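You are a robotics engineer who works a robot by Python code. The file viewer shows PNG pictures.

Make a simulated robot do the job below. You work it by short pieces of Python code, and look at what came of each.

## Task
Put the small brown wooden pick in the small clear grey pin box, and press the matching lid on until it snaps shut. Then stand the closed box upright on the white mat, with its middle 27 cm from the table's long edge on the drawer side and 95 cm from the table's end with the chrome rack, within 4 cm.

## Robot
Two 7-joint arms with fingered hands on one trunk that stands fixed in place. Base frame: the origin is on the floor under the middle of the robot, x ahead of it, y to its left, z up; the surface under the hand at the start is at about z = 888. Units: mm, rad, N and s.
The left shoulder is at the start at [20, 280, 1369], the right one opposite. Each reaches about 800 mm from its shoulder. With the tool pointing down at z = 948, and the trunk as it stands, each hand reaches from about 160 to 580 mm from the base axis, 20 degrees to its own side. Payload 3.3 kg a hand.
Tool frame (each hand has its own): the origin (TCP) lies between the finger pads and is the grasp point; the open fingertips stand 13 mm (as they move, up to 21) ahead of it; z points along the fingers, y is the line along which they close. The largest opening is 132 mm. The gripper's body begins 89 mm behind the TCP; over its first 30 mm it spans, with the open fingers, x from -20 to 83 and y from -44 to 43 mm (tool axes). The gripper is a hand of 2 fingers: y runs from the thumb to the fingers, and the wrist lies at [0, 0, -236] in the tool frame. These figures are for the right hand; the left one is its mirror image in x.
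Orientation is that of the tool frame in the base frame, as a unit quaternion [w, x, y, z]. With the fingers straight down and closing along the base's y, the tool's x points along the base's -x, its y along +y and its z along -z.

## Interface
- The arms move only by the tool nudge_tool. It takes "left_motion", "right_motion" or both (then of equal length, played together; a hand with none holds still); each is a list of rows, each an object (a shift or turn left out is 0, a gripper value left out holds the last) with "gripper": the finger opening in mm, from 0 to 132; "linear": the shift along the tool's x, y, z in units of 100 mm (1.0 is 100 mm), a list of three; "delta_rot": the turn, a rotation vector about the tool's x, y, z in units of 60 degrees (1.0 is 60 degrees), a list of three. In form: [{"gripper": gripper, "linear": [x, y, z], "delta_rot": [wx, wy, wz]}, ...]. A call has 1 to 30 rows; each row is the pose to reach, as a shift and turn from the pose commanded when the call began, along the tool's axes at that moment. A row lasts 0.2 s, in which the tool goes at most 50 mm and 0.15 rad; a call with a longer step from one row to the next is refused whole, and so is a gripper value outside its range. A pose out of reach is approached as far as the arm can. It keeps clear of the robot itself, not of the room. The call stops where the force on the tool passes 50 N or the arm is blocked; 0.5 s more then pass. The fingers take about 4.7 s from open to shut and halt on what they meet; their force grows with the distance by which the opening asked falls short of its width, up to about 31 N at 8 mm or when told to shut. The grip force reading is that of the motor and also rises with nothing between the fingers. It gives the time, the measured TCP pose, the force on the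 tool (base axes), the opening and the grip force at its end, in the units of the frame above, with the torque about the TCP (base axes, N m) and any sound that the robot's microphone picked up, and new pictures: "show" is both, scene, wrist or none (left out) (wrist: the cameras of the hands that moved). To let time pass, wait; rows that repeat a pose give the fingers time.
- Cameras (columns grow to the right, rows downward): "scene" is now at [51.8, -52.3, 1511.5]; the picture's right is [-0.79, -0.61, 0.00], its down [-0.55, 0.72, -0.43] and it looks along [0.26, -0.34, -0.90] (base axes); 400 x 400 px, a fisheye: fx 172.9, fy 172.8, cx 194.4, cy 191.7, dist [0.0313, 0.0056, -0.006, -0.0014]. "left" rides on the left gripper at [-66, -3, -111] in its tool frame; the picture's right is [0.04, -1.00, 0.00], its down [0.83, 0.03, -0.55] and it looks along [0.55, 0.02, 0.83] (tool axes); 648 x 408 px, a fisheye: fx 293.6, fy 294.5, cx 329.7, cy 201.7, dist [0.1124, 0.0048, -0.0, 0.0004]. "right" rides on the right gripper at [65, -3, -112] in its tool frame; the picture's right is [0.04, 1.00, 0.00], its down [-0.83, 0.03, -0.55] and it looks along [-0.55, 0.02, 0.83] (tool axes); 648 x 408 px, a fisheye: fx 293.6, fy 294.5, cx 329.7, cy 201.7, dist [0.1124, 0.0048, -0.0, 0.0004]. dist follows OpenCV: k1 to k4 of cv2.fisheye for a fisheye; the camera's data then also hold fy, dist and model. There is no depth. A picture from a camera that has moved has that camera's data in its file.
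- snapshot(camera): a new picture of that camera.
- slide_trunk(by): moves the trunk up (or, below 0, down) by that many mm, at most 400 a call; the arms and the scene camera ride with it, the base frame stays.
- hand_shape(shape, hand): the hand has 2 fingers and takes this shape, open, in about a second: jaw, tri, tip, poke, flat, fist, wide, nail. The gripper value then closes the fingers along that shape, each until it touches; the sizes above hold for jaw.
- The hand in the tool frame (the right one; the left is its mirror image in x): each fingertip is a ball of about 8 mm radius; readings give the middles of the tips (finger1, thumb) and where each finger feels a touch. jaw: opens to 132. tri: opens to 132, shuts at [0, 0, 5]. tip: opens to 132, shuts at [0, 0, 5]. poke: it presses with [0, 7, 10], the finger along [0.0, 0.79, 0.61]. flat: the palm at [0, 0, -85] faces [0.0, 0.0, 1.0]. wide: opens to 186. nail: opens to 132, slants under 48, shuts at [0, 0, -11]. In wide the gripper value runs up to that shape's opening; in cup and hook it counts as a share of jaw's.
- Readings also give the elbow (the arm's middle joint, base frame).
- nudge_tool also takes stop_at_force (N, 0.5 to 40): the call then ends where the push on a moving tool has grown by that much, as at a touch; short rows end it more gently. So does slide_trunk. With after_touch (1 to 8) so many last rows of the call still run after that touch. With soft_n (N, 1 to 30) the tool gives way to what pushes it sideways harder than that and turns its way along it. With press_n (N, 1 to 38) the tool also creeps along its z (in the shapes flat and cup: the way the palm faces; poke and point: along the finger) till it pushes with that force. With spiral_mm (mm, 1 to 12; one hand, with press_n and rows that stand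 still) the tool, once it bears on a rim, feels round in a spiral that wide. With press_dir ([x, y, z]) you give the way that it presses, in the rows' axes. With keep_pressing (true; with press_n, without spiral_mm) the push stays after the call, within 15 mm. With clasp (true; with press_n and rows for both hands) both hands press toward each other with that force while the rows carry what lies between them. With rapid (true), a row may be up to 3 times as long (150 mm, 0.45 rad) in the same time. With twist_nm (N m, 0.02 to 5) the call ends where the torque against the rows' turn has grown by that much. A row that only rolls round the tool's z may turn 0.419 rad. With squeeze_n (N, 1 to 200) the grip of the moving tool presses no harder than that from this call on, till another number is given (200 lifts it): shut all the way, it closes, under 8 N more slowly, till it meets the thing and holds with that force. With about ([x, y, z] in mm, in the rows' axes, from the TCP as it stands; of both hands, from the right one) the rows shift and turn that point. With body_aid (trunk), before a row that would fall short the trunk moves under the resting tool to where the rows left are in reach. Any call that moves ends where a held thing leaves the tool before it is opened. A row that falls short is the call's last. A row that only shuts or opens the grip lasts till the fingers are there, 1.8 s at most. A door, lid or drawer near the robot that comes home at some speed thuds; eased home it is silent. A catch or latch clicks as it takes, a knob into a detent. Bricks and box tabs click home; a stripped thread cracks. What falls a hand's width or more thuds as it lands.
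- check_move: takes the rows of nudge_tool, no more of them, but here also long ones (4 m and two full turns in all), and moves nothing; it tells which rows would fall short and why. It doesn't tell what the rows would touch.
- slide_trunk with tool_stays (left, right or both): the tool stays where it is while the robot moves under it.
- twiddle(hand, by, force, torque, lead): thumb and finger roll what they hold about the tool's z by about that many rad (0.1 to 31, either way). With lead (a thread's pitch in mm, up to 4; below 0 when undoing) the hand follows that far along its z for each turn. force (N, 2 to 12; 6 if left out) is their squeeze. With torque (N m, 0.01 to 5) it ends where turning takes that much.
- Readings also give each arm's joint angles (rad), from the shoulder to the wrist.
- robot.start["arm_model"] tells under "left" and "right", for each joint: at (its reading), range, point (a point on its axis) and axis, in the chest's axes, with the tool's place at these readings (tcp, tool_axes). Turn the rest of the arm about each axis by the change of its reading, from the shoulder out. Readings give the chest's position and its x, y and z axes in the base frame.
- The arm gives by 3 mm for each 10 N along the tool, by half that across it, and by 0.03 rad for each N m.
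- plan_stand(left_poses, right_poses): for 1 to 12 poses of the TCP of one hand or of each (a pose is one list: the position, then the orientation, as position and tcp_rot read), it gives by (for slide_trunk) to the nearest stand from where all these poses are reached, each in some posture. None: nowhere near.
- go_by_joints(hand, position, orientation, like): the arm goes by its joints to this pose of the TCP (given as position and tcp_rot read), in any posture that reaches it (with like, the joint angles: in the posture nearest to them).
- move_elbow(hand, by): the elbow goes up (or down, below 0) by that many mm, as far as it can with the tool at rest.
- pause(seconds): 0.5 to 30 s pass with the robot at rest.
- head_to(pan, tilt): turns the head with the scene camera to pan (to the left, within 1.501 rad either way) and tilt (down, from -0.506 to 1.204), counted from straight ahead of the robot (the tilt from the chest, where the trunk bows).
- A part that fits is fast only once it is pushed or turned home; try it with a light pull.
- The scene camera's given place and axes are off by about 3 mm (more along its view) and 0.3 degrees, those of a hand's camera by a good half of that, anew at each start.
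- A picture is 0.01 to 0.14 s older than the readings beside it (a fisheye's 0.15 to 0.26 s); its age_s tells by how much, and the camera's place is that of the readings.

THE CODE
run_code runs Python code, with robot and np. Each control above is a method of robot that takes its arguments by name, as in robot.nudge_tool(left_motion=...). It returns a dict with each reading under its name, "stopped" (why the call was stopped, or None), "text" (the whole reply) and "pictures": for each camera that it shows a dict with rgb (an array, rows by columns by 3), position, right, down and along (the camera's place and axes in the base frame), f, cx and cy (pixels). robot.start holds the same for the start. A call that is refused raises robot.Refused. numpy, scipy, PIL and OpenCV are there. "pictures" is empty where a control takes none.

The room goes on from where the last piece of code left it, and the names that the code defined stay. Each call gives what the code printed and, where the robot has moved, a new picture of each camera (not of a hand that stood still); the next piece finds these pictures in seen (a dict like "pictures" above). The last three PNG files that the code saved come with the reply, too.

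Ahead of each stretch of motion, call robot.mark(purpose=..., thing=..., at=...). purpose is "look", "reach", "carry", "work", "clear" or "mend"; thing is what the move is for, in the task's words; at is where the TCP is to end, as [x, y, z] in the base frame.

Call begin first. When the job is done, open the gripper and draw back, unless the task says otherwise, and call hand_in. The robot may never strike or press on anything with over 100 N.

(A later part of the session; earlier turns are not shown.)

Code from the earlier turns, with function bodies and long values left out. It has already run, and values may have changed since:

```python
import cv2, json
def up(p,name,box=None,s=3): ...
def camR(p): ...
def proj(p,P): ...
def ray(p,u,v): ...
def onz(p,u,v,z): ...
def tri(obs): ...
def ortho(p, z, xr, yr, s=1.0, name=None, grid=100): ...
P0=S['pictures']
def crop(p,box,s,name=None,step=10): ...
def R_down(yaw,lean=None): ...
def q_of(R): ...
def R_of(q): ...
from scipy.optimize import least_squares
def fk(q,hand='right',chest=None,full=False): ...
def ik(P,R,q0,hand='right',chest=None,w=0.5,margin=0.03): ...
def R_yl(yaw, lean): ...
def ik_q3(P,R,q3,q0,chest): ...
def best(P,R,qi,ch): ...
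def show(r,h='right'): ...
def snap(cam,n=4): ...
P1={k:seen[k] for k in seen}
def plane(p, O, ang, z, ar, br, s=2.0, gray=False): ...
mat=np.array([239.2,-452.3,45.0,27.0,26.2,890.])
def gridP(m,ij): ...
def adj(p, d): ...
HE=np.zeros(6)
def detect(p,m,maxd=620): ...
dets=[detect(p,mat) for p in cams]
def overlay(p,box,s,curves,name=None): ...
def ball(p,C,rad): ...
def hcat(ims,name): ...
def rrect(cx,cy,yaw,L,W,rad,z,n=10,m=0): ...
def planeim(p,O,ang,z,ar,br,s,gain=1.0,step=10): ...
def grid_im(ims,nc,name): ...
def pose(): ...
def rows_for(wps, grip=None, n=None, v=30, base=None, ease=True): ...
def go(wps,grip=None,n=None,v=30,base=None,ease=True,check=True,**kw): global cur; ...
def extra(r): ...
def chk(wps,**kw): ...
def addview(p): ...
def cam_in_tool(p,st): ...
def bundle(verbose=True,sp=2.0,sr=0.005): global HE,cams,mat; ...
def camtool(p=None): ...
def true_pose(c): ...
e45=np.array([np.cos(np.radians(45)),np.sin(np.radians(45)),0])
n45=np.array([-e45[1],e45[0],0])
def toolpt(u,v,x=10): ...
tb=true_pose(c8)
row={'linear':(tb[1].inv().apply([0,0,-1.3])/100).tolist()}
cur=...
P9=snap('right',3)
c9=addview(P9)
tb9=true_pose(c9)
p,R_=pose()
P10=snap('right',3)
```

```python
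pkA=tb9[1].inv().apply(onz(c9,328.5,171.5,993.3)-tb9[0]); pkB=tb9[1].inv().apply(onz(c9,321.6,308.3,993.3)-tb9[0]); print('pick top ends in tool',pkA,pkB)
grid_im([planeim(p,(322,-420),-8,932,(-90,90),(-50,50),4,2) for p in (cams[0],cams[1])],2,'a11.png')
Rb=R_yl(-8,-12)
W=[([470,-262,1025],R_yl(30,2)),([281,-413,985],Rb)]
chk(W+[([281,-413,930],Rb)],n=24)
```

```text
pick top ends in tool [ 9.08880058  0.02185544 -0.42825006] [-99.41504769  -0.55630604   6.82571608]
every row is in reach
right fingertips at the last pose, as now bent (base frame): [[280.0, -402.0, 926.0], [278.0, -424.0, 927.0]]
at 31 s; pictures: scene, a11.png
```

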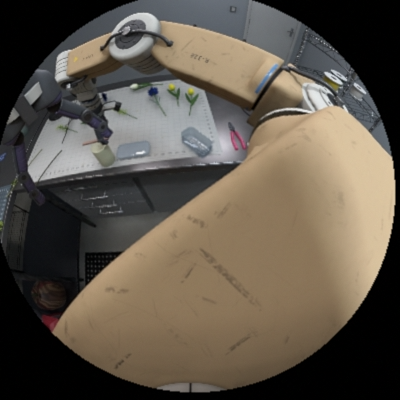

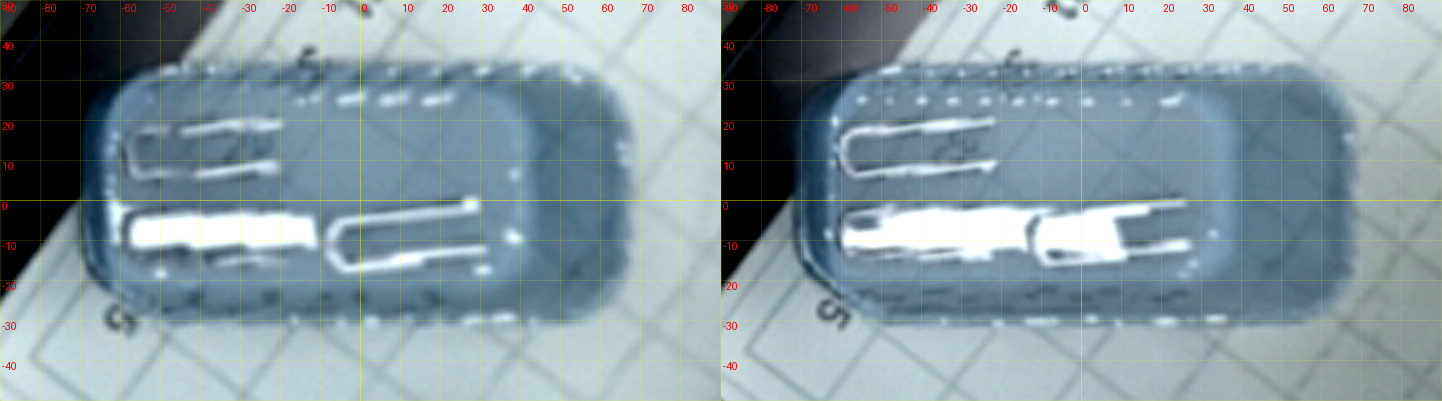

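```python
go([([470,-262,1025],R_yl(30,2)),([281,-412,983],Rb)],n=20)
P11=snap('right',4); c11=addview(P11); tb=true_pose(c11); print(tb[0])
crop(P11,(220,60,430,330),4,'a12.png')
```

```text
t 35.8 stopped None pos [279.3, -410.6, 984.4] rot [-0.105, 0.071, 0.992, 0.003] F [0.8, -0.1, 0.7] M [-0.01, 0.02, -0.01] open 6.7 grip 12.0 q [2.066, 1.045, -2.264, 1.974, -1.36, 0.284, 0.984] chest [5.9, -1.8, 1288.4]
tips [[0.1, 10.6, 5.2], [-0.1, -10.7, 4.0]] {'right_touch': [[0.0, 6.2, 2.8], [-0.3, -4.6, 4.0]], "right joints allow a turn about the tool's z of": [1.92, -4.014]}
mat [ 238.2  -454.89   45.11   27.54   26.84  887.62] HE [-0.05 -1.07 -5.24] [-0.0027  0.0007  0.0004]
9 18 [ 0.55 -0.71 -1.16] [-0.0039 -0.0001 -0.0015] rms 0.12
[ 279.6079367  -413.47699312  984.11451498]
at 36 s; pictures: scene, right, a12.png
```

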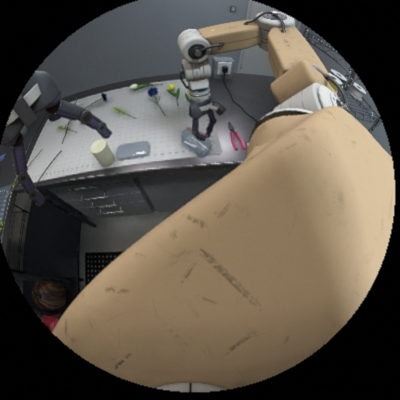

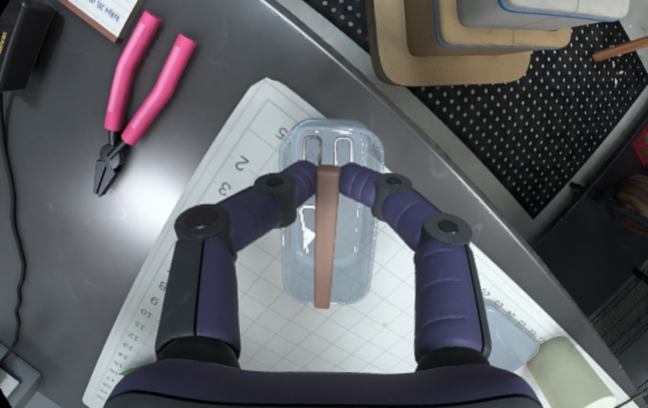

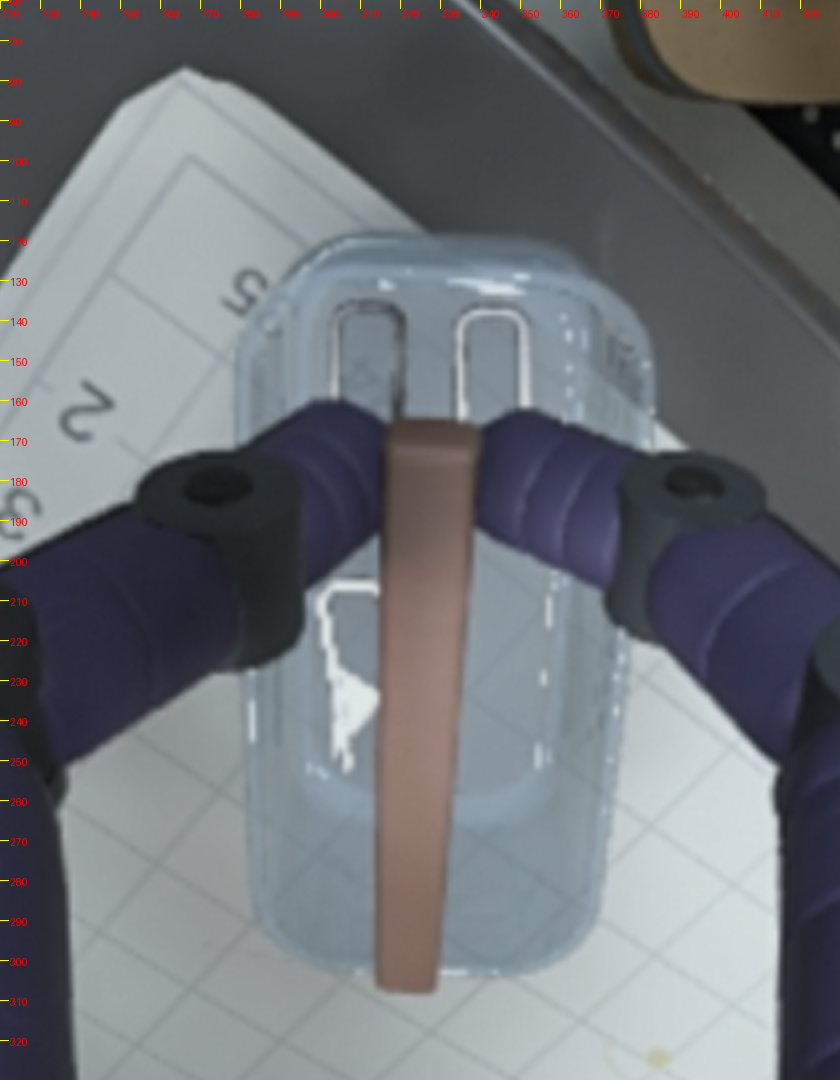

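```python
dets[-1]=np.vstack([detect(cams[-1],mat),[[0,0,267.5,98.6]]]); bundle(False); c11=cams[-1]; tb=true_pose(c11); print(tb[0])
def reg_photo(p,ref,mask_fn,x0=None):
    # register a view to a reference view on the mat plane
    e=np.array([np.cos(np.radians(mat[2])),np.sin(np.radians(mat[2]))]); n=np.array([e[1],-e[0]])
    A,B=np.meshgrid(np.arange(-22,260,1.0),np.arange(-22,240,1.0)); X=np.stack([mat[0]+A*e[0]+B*n[0],mat[1]+A*e[1]+B*n[1],np.full_like(A,mat[5])],-1)
    def samp(c,sg):
        uv=proj(c,X); from scipy.ndimage import map_coordinates
        g=map_coordinates(c['rgb'].astype(float).mean(2),[uv[...,1],uv[...,0]],order=1,mode='nearest')
        ok=(uv[...,0]>6)&(uv[...,1]>6)&(uv[...,0]<c['rgb'].shape[1]-6)&(uv[...,1]<c['rgb'].shape[0]-6)
        return cv2.GaussianBlur(g,(0,0),sg)-cv2.GaussianBlur(g,(0,0),sg*2.5),ok
    x=np.zeros(6) if x0 is None else x0
    for sg in (3,1.8):
        gr,ok=samp(ref,sg); m=ok&samp(p,sg)[1]&mask_fn(X)
        def f(x):
            g=samp(adj(p,x*[1,1,1,.001,.001,.001]),sg)[0][m]; a=(g@gr[m])/(g@g); return np.r_[(a*g-gr[m])/8,x[:3]/2.5,x[3:]/3]
        x=least_squares(f,x,diff_step=None,loss='soft_l1',max_nfev=25).x
    print('reg',x.round(2)); return adj(p,x*[1,1,1,.001,.001,.001])
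mk=lambda X:~((X[...,0]>243)&(X[...,1]<-368)&(X[...,1]>-520))&(X[...,0]<385)&(X[...,1]>-590)
L0=reg_photo(P0['left'],cams[0],mk); L1=reg_photo(P1['left'],cams[0],mk)
grid_im([planeim(p,(322,-420),-8,932,(-80,80),(-45,65),4.5,1.8) for p in (cams[1],c11,L0,L1)],2,'a13.png')
```

```text
mat [ 238.25 -454.74   45.1    27.53   26.83  887.74] HE [-0.05 -1.06 -5.23] [-0.0028  0.0007  0.0004]
9 18 [ 0.58 -1.07 -1.7 ] [-0.0034 -0.0013 -0.0003] rms 0.15
[ 279.80508582 -413.71307787  983.63177877]
reg [ 5.19  1.52  5.04 -1.34  1.36 -5.07]
reg [ 3.41  1.02  4.88 -0.4  -1.37 -5.33]
at 36 s; pictures: a13.png
```

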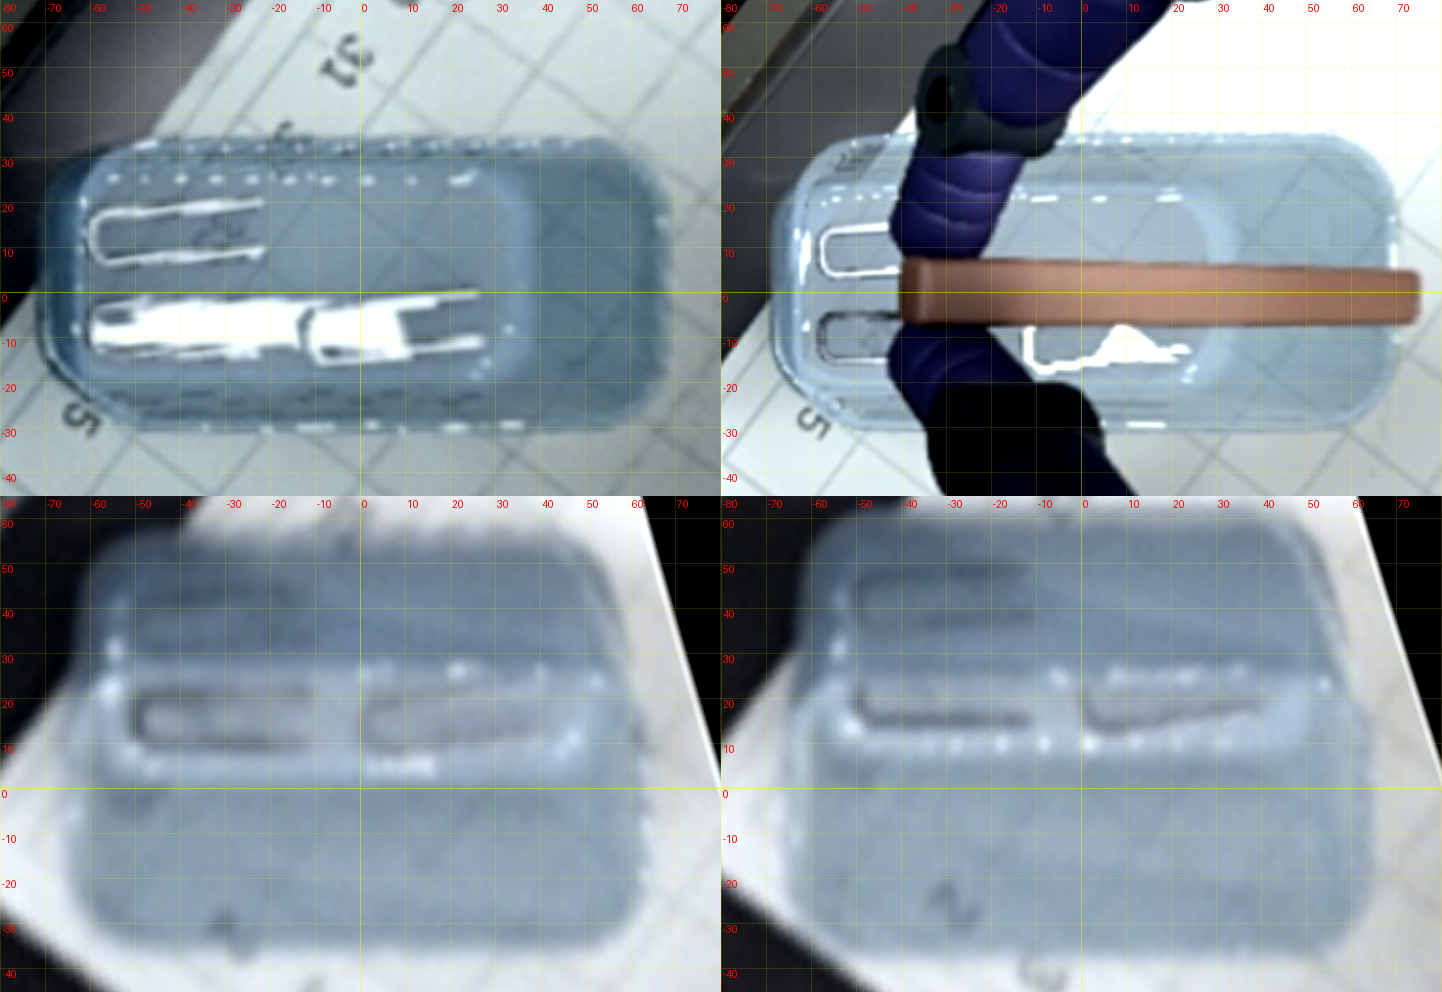

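```python
grid_im([planeim(p,(322,-420),-8,z,(-80,80),(-42,45),4.5,1.8) for p,z in ((cams[1],939.5),(c11,939.5),(cams[0],939.5),(L1,939.5),(cams[1],890),(c11,890))],2,'a14.png')
```

```text
at 36 s; pictures: a14.png
```

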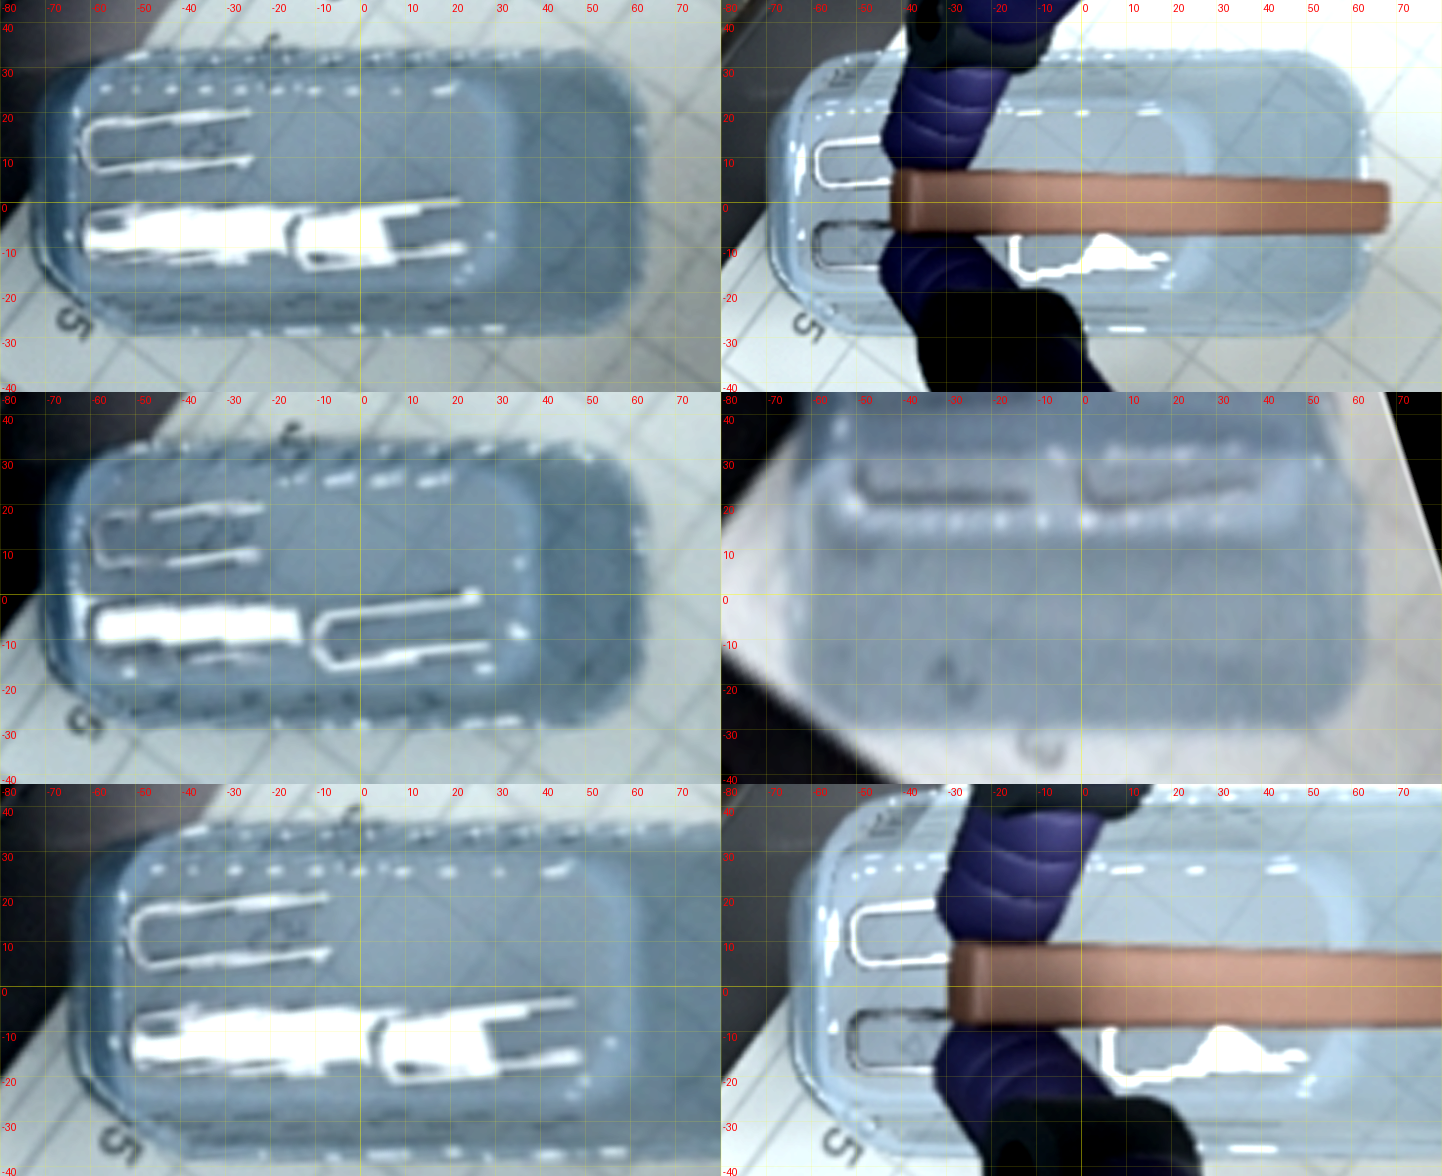

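```python
BX=np.array([321.6,-417.7,939.5]); byaw=-8.0
eb=np.array([np.cos(np.radians(byaw)),np.sin(np.radians(byaw)),0]); nb=np.array([-eb[1],eb[0],0])
Rb=R_yl(byaw,-19)
Gb=BX+eb*(-38.8)+[0,0,0.5]-Rb.apply([0,0,4.3])
print(Gb,'far end',Gb+Rb.apply(pkB+[0,0,6]),(Gb+Rb.apply(pkB)-BX)@eb)
txt=robot.check_move(right_motion=rows_for([(Gb,Rb)],base=tb,n=7))['text']; print(txt)
if 'every row' in txt:
    go([(Gb,Rb)],base=tb,n=7,stop_at_force=3)
    P12=snap('right',3); c12=addview(P12); tb=true_pose(c12); print(tb[0],Gb-tb[0])
    crop(P12,(220,100,430,370),4,'a15.png')
```

```text
[ 284.56391785 -412.4949181   944.06572988] far end [ 373.43547206 -425.54677369  899.57240348] 54.37648155965465
every row is in reach
right fingertips at the last pose, as now bent (base frame): [[285.0, -400.0, 940.0], [282.0, -421.0, 941.0]]
t 37.9 stopped None pos [284.5, -410.8, 945.6] rot [-0.163, 0.071, 0.984, 0.013] F [0.2, 1.3, -0.5] M [0.03, 0.02, 0.02] open 6.7 grip 12.0 q [1.916, 0.916, -2.328, 1.752, -1.262, 0.372, 0.881] chest [6.1, -1.8, 1288.1]
tips [[0.1, 10.6, 5.2], [-0.1, -10.7, 4.0]] {'right_touch': [[0.0, 5.8, 3.3], [-0.4, -4.2, 3.6]], "right joints allow a turn about the tool's z of": [2.094, -3.84]}
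mat [ 238.14 -454.52   45.08   27.53   26.83  887.73] HE [-0.04 -1.03 -5.22] [-0.0029  0.0005  0.0006]
10 1 [ 0.65 -0.97  0.4 ] [-0.001  -0.0012 -0.0011] rms 0.01
[ 284.84055083 -412.37528538  946.29692816] [-0.27663298 -0.11963272 -2.23119828]
at 38 s; pictures: scene, right, a15.png
```

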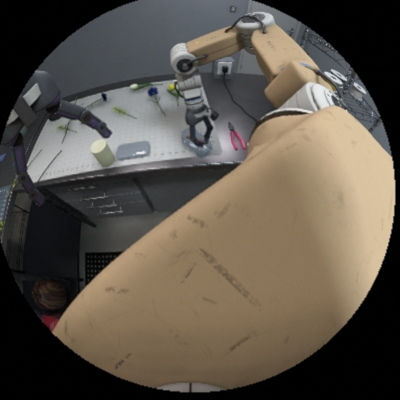

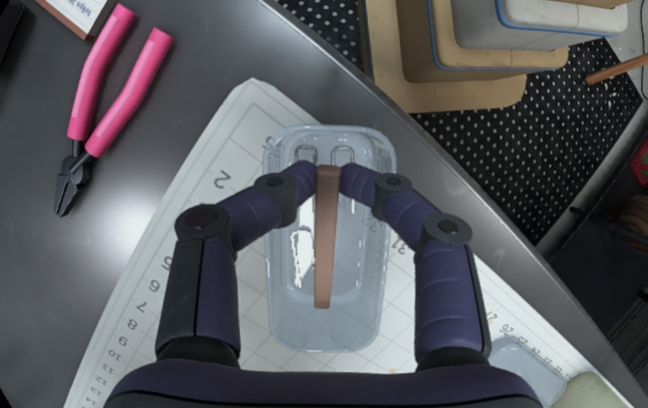

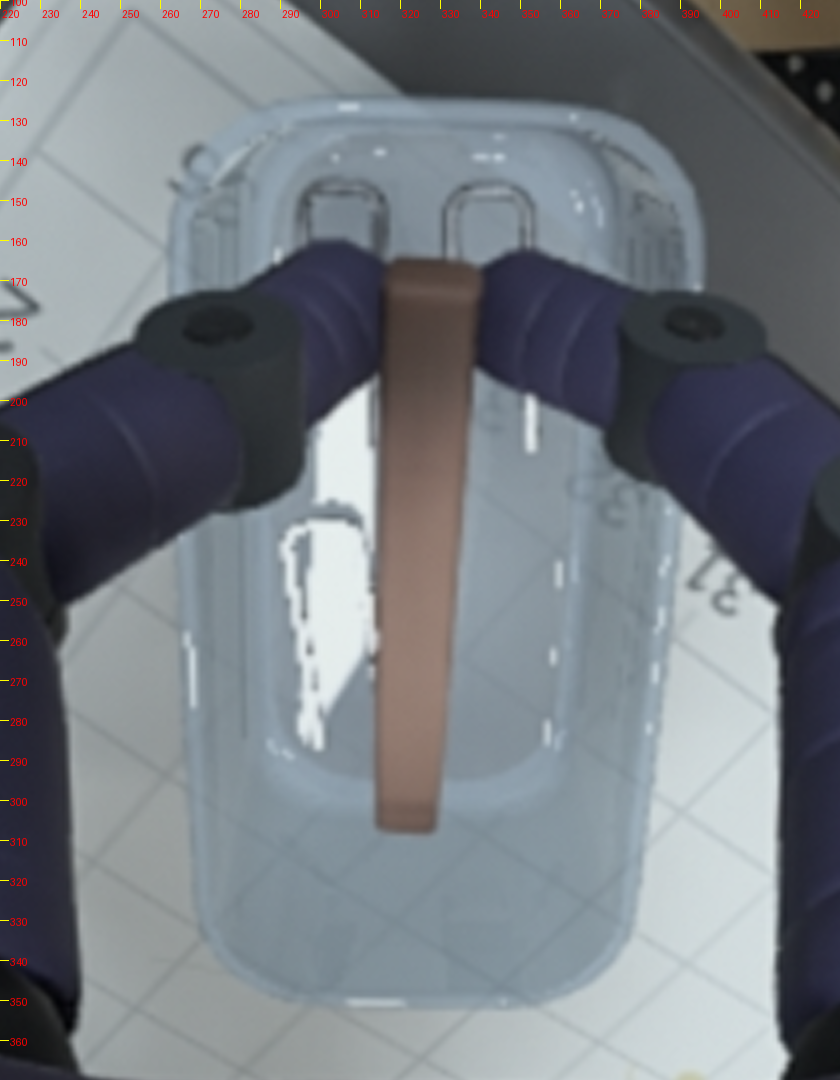

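```python
robot.mark(purpose='clear',thing='small brown wooden pick',at=[285,-412,944])
row={'linear':(tb[1].inv().apply([0,0,-2.5])/100).tolist()}
cur=robot.nudge_tool(right_motion=[dict(row),dict(row,gripper=16),dict(row,gripper=16)]); show(cur); extra(cur)
P13=snap('right',3); crop(P13,(220,100,430,370),4,'a16.png')
grid_im([planeim(cams[k],(520,-245),45,z,(-85,85),(-52,48),4,1.8) for k,z in ((0,888),(1,888),(2,888),(6,888),(1,898),(6,898))],2,'b16.png')
```

```text
t 39.6 stopped None pos [286.4, -411.7, 943.7] rot [-0.163, 0.071, 0.984, 0.016] F [0.4, -1.5, 3.2] M [0.04, -0.02, -0.01] open 14.9 grip 0.1 q [1.911, 0.915, -2.33, 1.74, -1.258, 0.375, 0.871] chest [5.9, -1.8, 1288.2]
tips [[0.4, 12.4, 3.7], [-0.1, -15.0, 4.8]] {'left_mean force': [-0.28, -0.34, 0.0], 'right_mean force': [-0.42, -0.44, 2.22], 'right_touch': [[-1.6, 30.1, -1.1], [-0.7, -26.4, -1.3]], "right joints allow a turn about the tool's z of": [2.094, -3.84]}
at 40 s; pictures: scene, right, a16.png, b16.png
```

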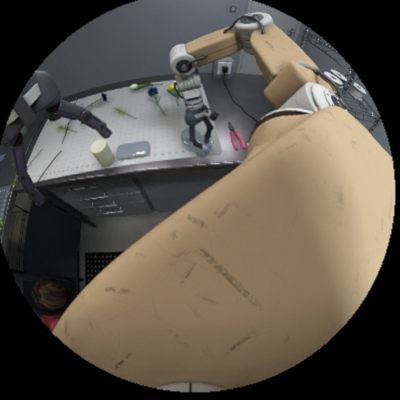

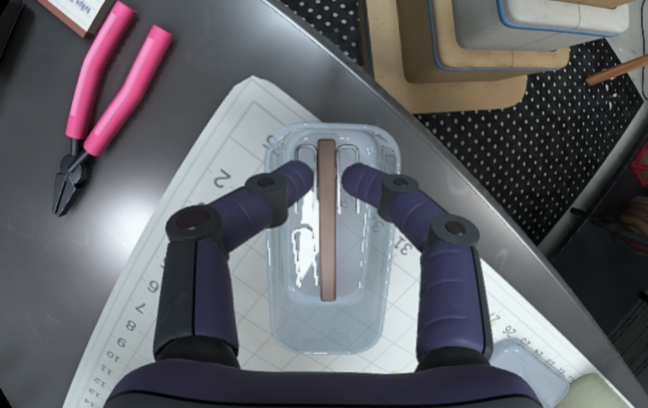

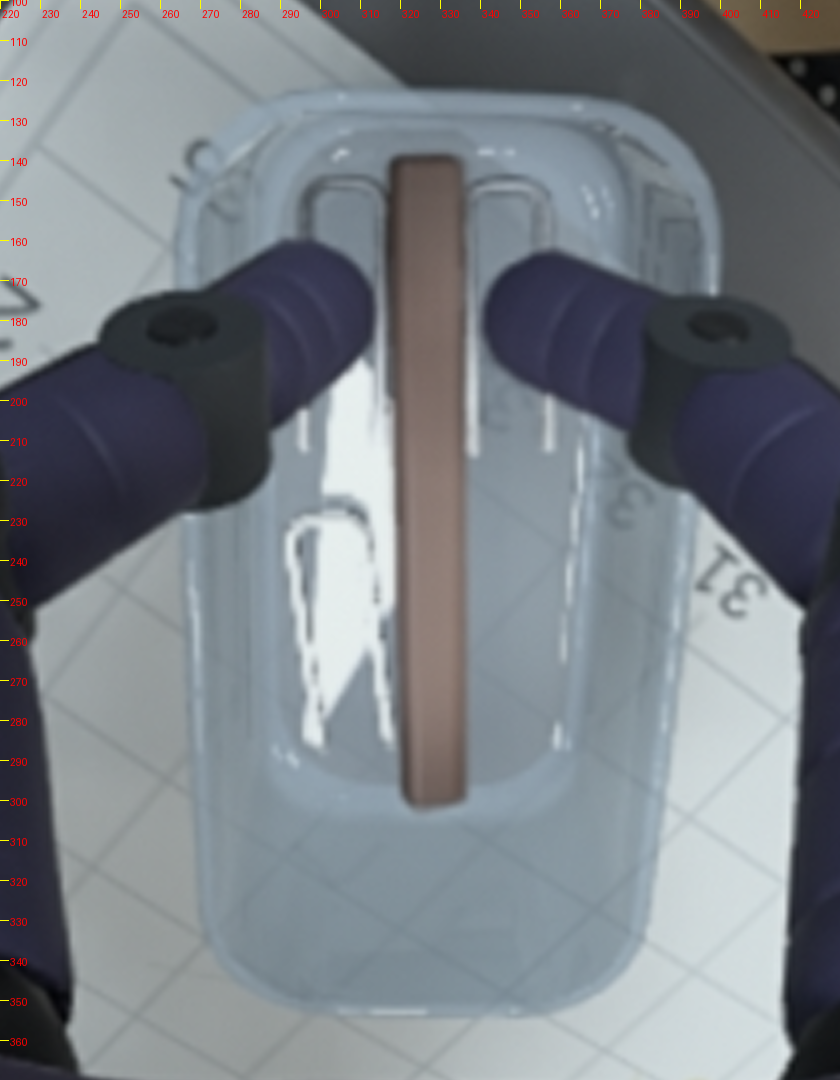

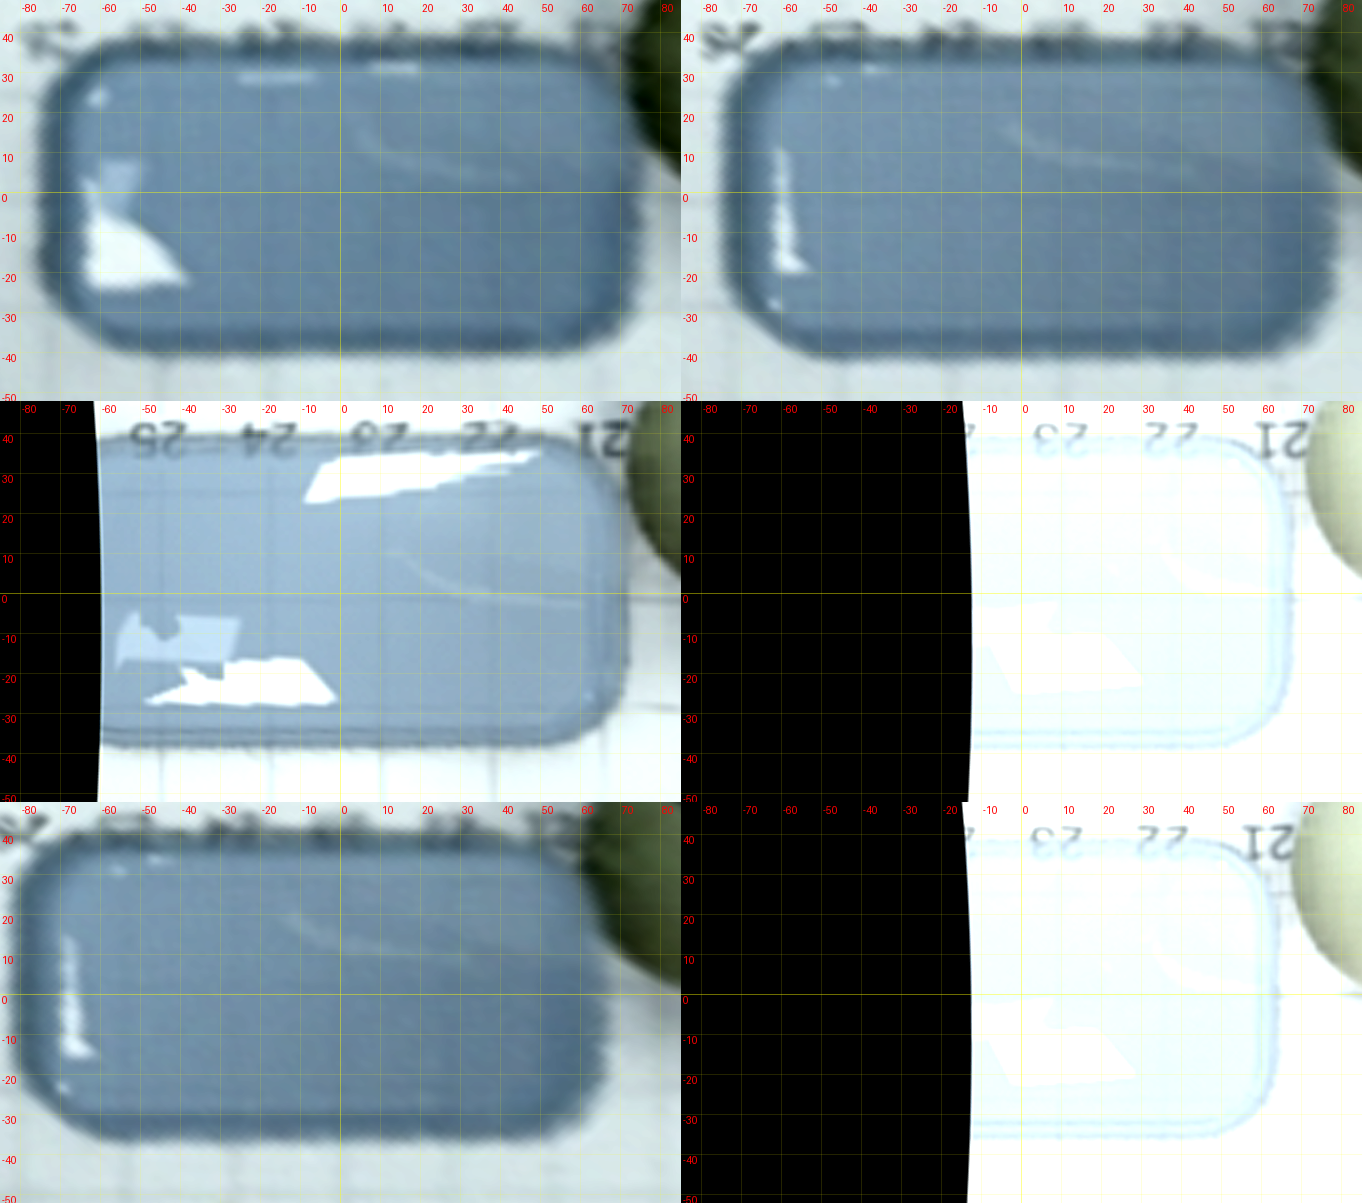

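```python
p,R_=pose()
robot.mark(purpose='clear',thing='small brown wooden pick',at=[300,-408,1005])
go([(p+[0,0,22],R_),([300,-408,1005],R_yl(-5,-10))],n=7)
P14=snap('right',4); c14=addview(P14); tb=true_pose(c14); print(tb[0])
planeim(c14,BX[:2],byaw,939.5,(-80,80),(-45,45),7,1.5).save('a17.png')
```

```text
t 41.8 stopped None pos [298.6, -407.0, 1004.2] rot [-0.086, 0.04, 0.995, 0.0] F [0.0, 0.2, -0.8] M [0.03, 0.01, 0.02] open 17.8 grip 0.1 q [2.117, 1.004, -2.253, 1.955, -1.374, 0.312, 0.935] chest [5.9, -1.8, 1288.1]
tips [[0.4, 16.3, 4.7], [-0.1, -16.0, 3.7]] {"right joints allow a turn about the tool's z of": [2.094, -3.84]}
mat [ 238.27 -454.24   45.08   27.51   26.81  888.09] HE [-0.04 -0.97 -5.19] [-0.0028  0.0004  0.0008]
11 37 [ 0.16 -1.58 -2.3 ] [ 0.0007  0.0012 -0.0029] rms 0.13
[ 299.22843123 -408.46779708 1002.25865368]
at 42 s; pictures: scene, right, a17.png
```

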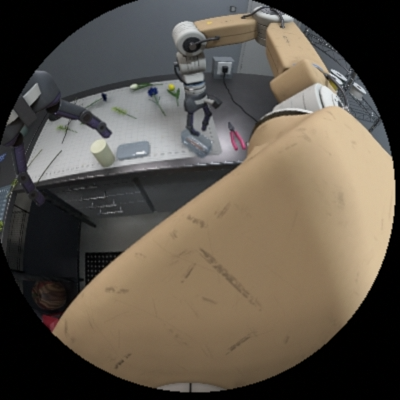

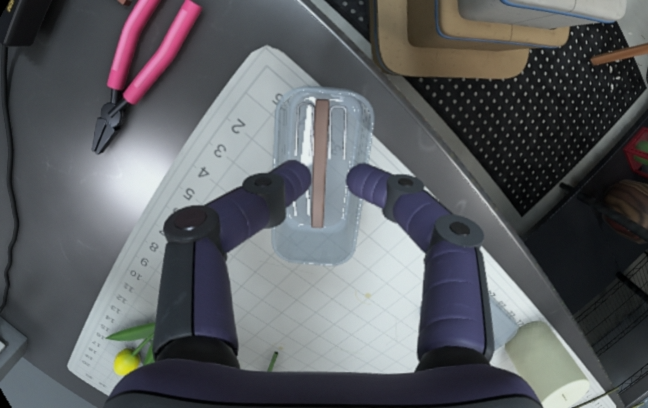

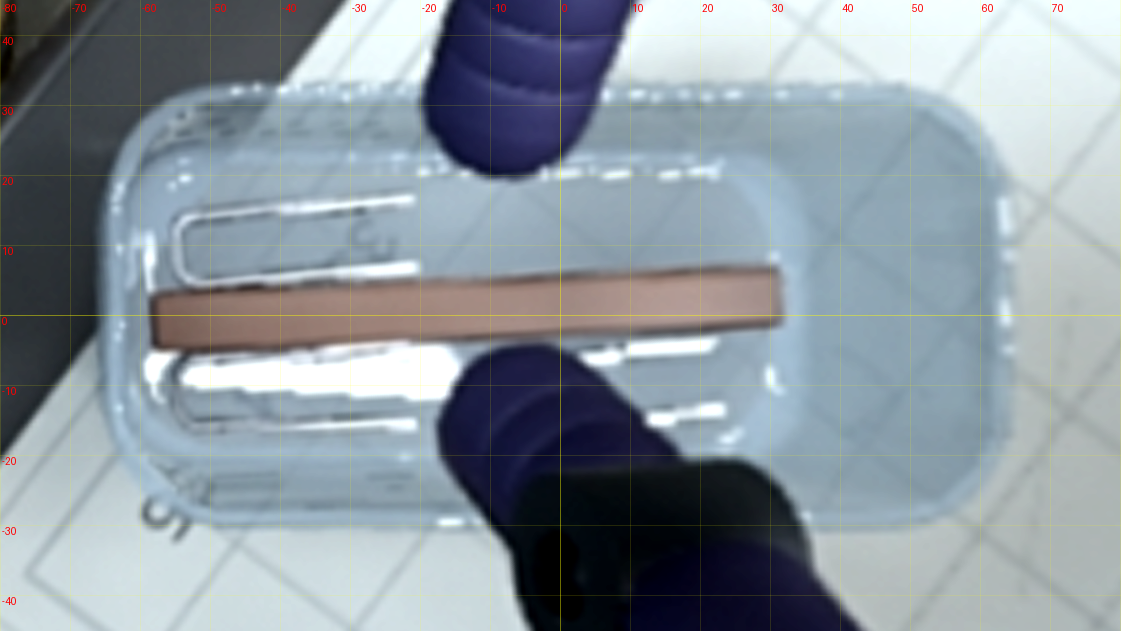

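```python
BX=BX-0.5*eb+1.3*nb; BX[2]=940; print(BX)
def locate(p,extra_pts=None):
    c=adj(p,HE)
    for it in range(2):
        d=detect(c,mat).reshape(-1,4)
        if extra_pts is not None: d=np.vstack([d,extra_pts])
        if len(d)==0: print('no grid'); return c
        s=least_squares(lambda x:np.r_[x[:3]/2,x[3:]/0.003,((proj(adj(p,HE+x),gridP(mat,d[:,:2]))-d[:,2:])/0.3).ravel()],np.zeros(6),loss='soft_l1',x_scale='jac')
        c=adj(p,HE+s.x)
    print('located',len(d),(s.x[:3]@camR(p)).round(1),'rms',np.sqrt(np.mean(s.fun[6:]**2)).round(2)*0.3)
    return c
LD=np.array([515.2,-248.7,888.1]); Rl=R_yl(45,0)
robot.mark(purpose='reach',thing='matching lid',at=[515,-249,903])
H=LD+[0,0,62]-e45*8
txt=robot.check_move(right_motion=rows_for([(H,Rl),(LD+[0,0,14],Rl)],n=20))['text']; print(txt)
if 'every row' in txt:
    go([([410,-332,992],R_yl(22,-4)),(H,Rl)],grip=94,n=15)
    P15=snap('right',4); c15=locate(P15); tb=true_pose(c15); print(tb[0])
    grid_im([planeim(c15,LD[:2],45,z,(-85,85),(-48,48),5,1.5) for z in (888.1,900.5)],1,'a18.png')
    crop(P15,(230,0,430,240),5,'b18.png')
```

```text
[ 321.285791   -416.34306496  940.        ]
every row is in reach
right fingertips at the last pose, as now bent (base frame): [[504.0, -237.0, 896.0], [526.0, -260.0, 897.0]]
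t 45.8 stopped None pos [510.2, -253.5, 949.0] rot [0.001, -0.383, 0.924, 0.003] F [-0.2, 0.2, -0.3] M [0.01, -0.02, -0.02] open 91.4 grip 0.1 q [1.737, 0.194, -2.251, 0.948, -1.098, 0.494, 0.037] chest [7.9, -2.0, 1288.3]
tips [[0.3, 54.9, 4.4], [0.4, -54.7, 4.6]] {"right joints allow a turn about the tool's z of": [3.316, -3.142]}
located 50 [-1.   0.7  0.5] rms 0.177
[ 510.05434643 -253.60349037  948.85689566]
at 46 s; pictures: scene, right, a18.png, b18.png
```

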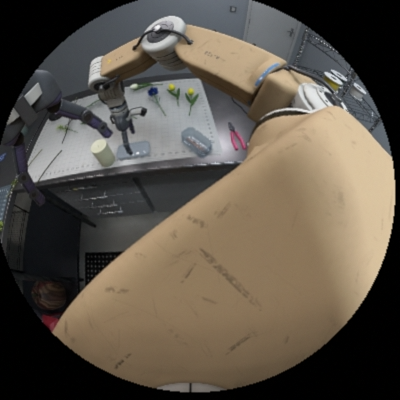

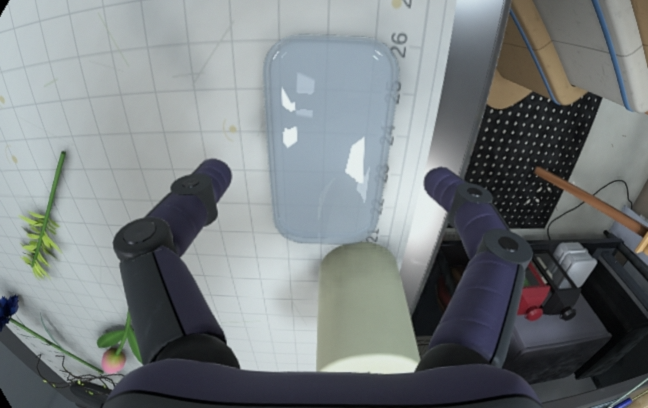

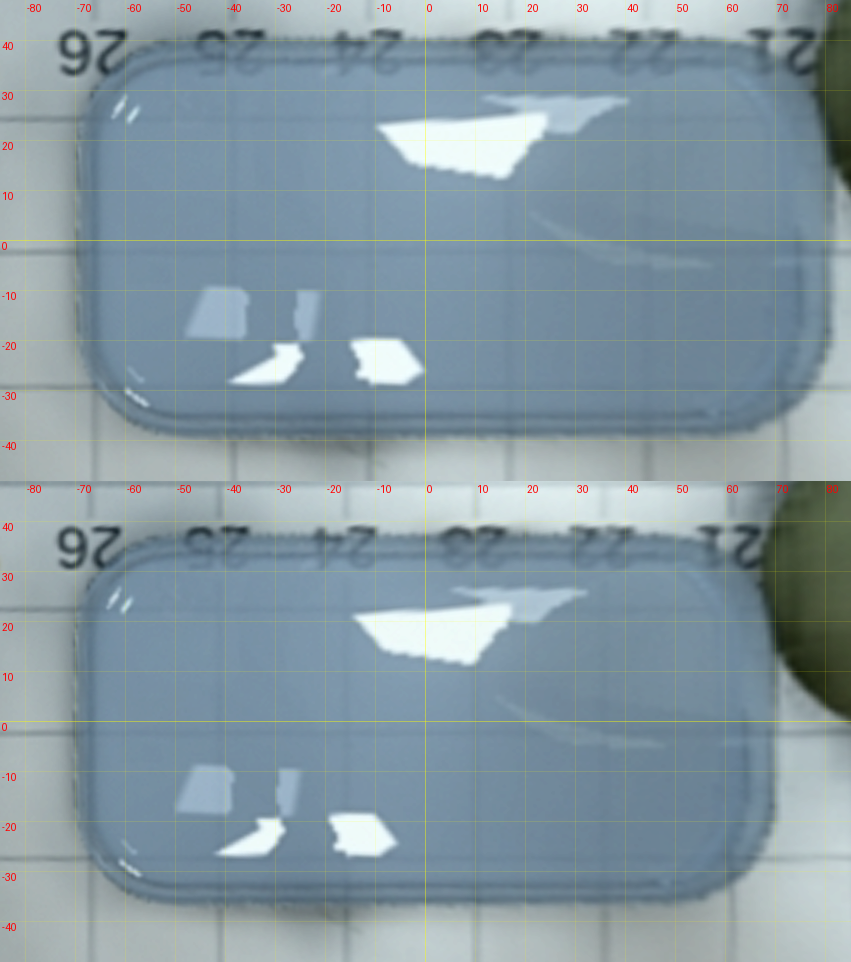

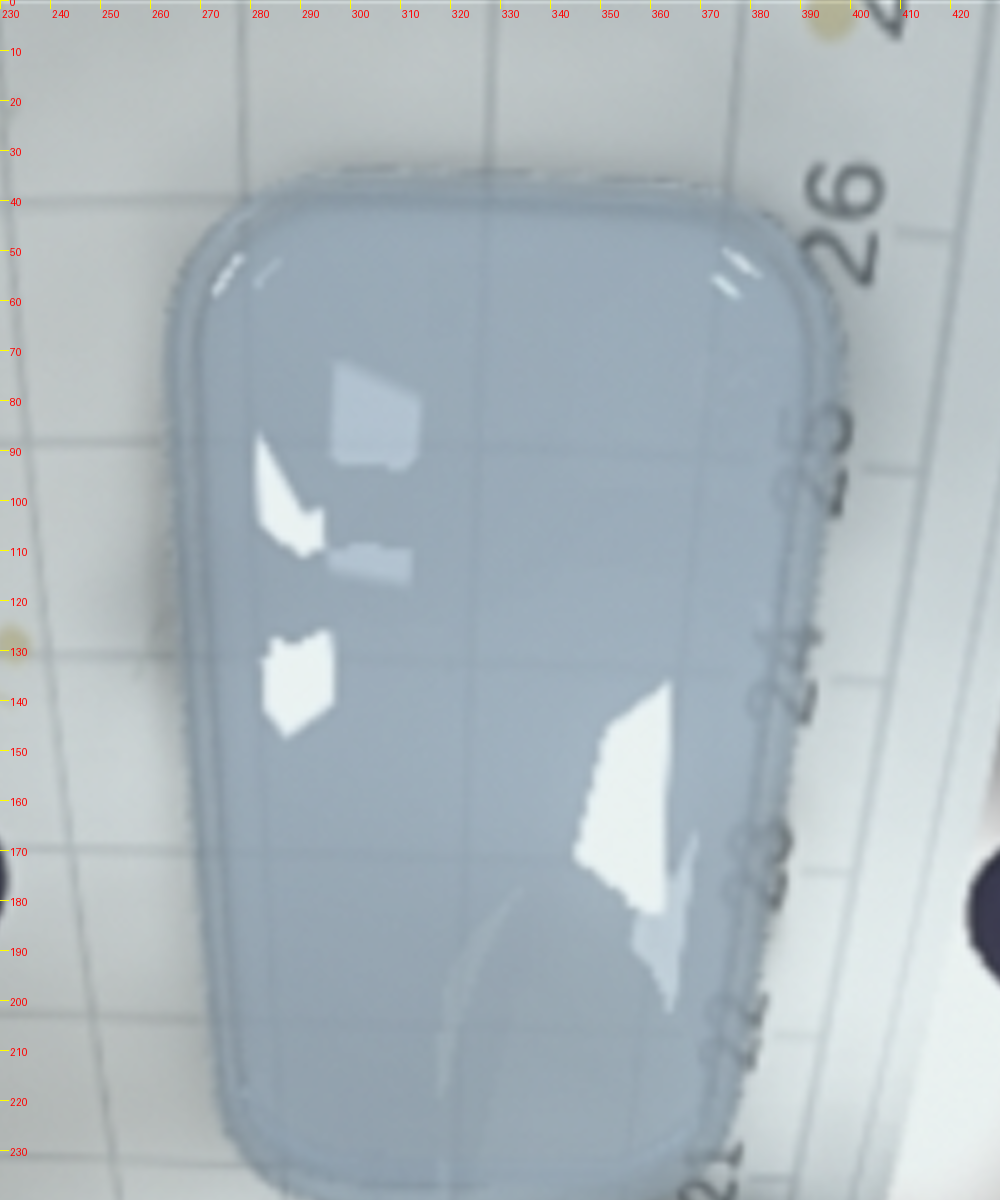

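```python
LD=LD-0.7*e45+0.3*n45; Rl=R_yl(45.05,0)
Gl=LD+[0,0,14.2]
go([(Gl+[0,0,18],Rl),(Gl,Rl)],grip=88,n=7,base=tb,stop_at_force=3)
P16=snap('right',3); c16=locate(P16); tb=true_pose(c16); print(tb[0],Gl-tb[0],(Rl*tb[1].inv()).as_rotvec())
```

```text
t 48.6 stopped stopped in row 7 (right hand): the force on the tool changed by as much as was asked; the commanded pose now lies on the row's line, as far along as the tool got pos [512.6, -250.3, 904.5] rot [0.0, -0.383, 0.924, 0.0] F [0.1, 0.4, 0.4] M [0.01, 0.03, -0.04] open 87.9 grip 0.1 q [1.595, 0.136, -2.215, 0.771, -1.098, 0.452, -0.044] chest [7.9, -1.9, 1288.1]
tips [[-0.3, 52.3, 5.1], [-0.4, -52.5, 4.3]] {'right_touch': [[0.2, 55.3, 13.7], None], "right joints allow a turn about the tool's z of": [3.491, -3.142], 'stopped in row 7 (right hand)': "the force on the tool changed by as much as was asked; the commanded pose now lies on the row's line, as far along as the tool got"}
located 24 [0.3 0.8 0.2] rms 0.186
[ 513.08435435 -249.25364966  903.9837785 ] [ 1.40853887  0.27080695 -1.6837785 ] [ 0.00132623 -0.00213197  0.00186469]
at 49 s; pictures: scene, right
```

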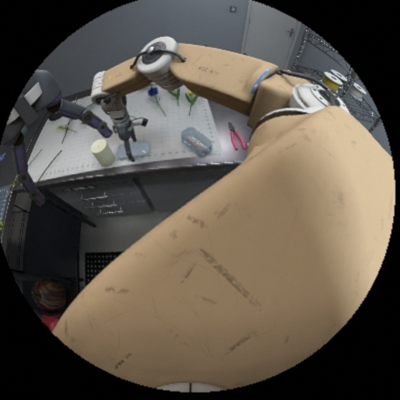

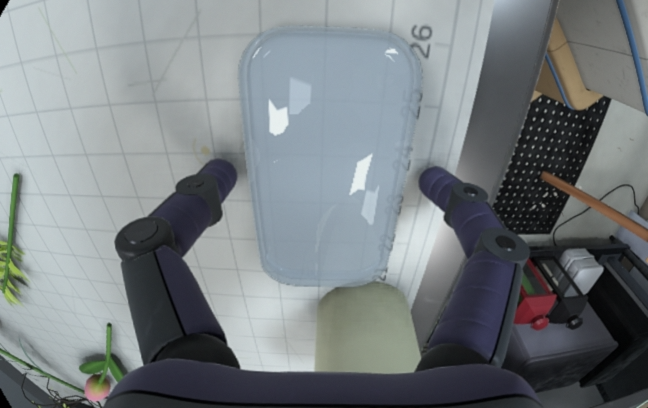

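```python
cur=robot.nudge_tool(right_motion=[{'gripper':0}]*3,squeeze_n=14); show(cur); extra(cur)
P17=snap('right',3); c17=locate(P17); tb17=true_pose(c17); print(tb17[0])
grid_im([planeim(c,LD[:2],45.05,902,(-85,85),(-48,48),5,1.5) for c in (c15,c16,c17,cams[6])],2,'a19.png')
```

```text
t 50.3 stopped None pos [512.8, -250.4, 904.5] rot [0.001, -0.383, 0.924, -0.001] F [0.5, -0.2, 0.9] M [0.0, -0.04, 0.0] open 68.8 grip 14.1 q [1.595, 0.136, -2.215, 0.771, -1.098, 0.452, -0.044] chest [7.9, -2.0, 1288.1]
tips [[0.1, 42.3, 5.3], [-0.5, -44.1, 4.7]] {'left_mean force': [0.09, -0.09, -0.08], 'right_mean force': [-0.13, 0.15, 0.48], 'right_touch': [[-0.1, 37.7, 4.7], [-0.5, -39.1, 4.0]], "right joints allow a turn about the tool's z of": [3.491, -3.142]}
located 28 [0.4 0.4 0.2] rms 0.216
[ 513.37268294 -249.63616293  904.16658901]
at 50 s; pictures: scene, right, a19.png
```

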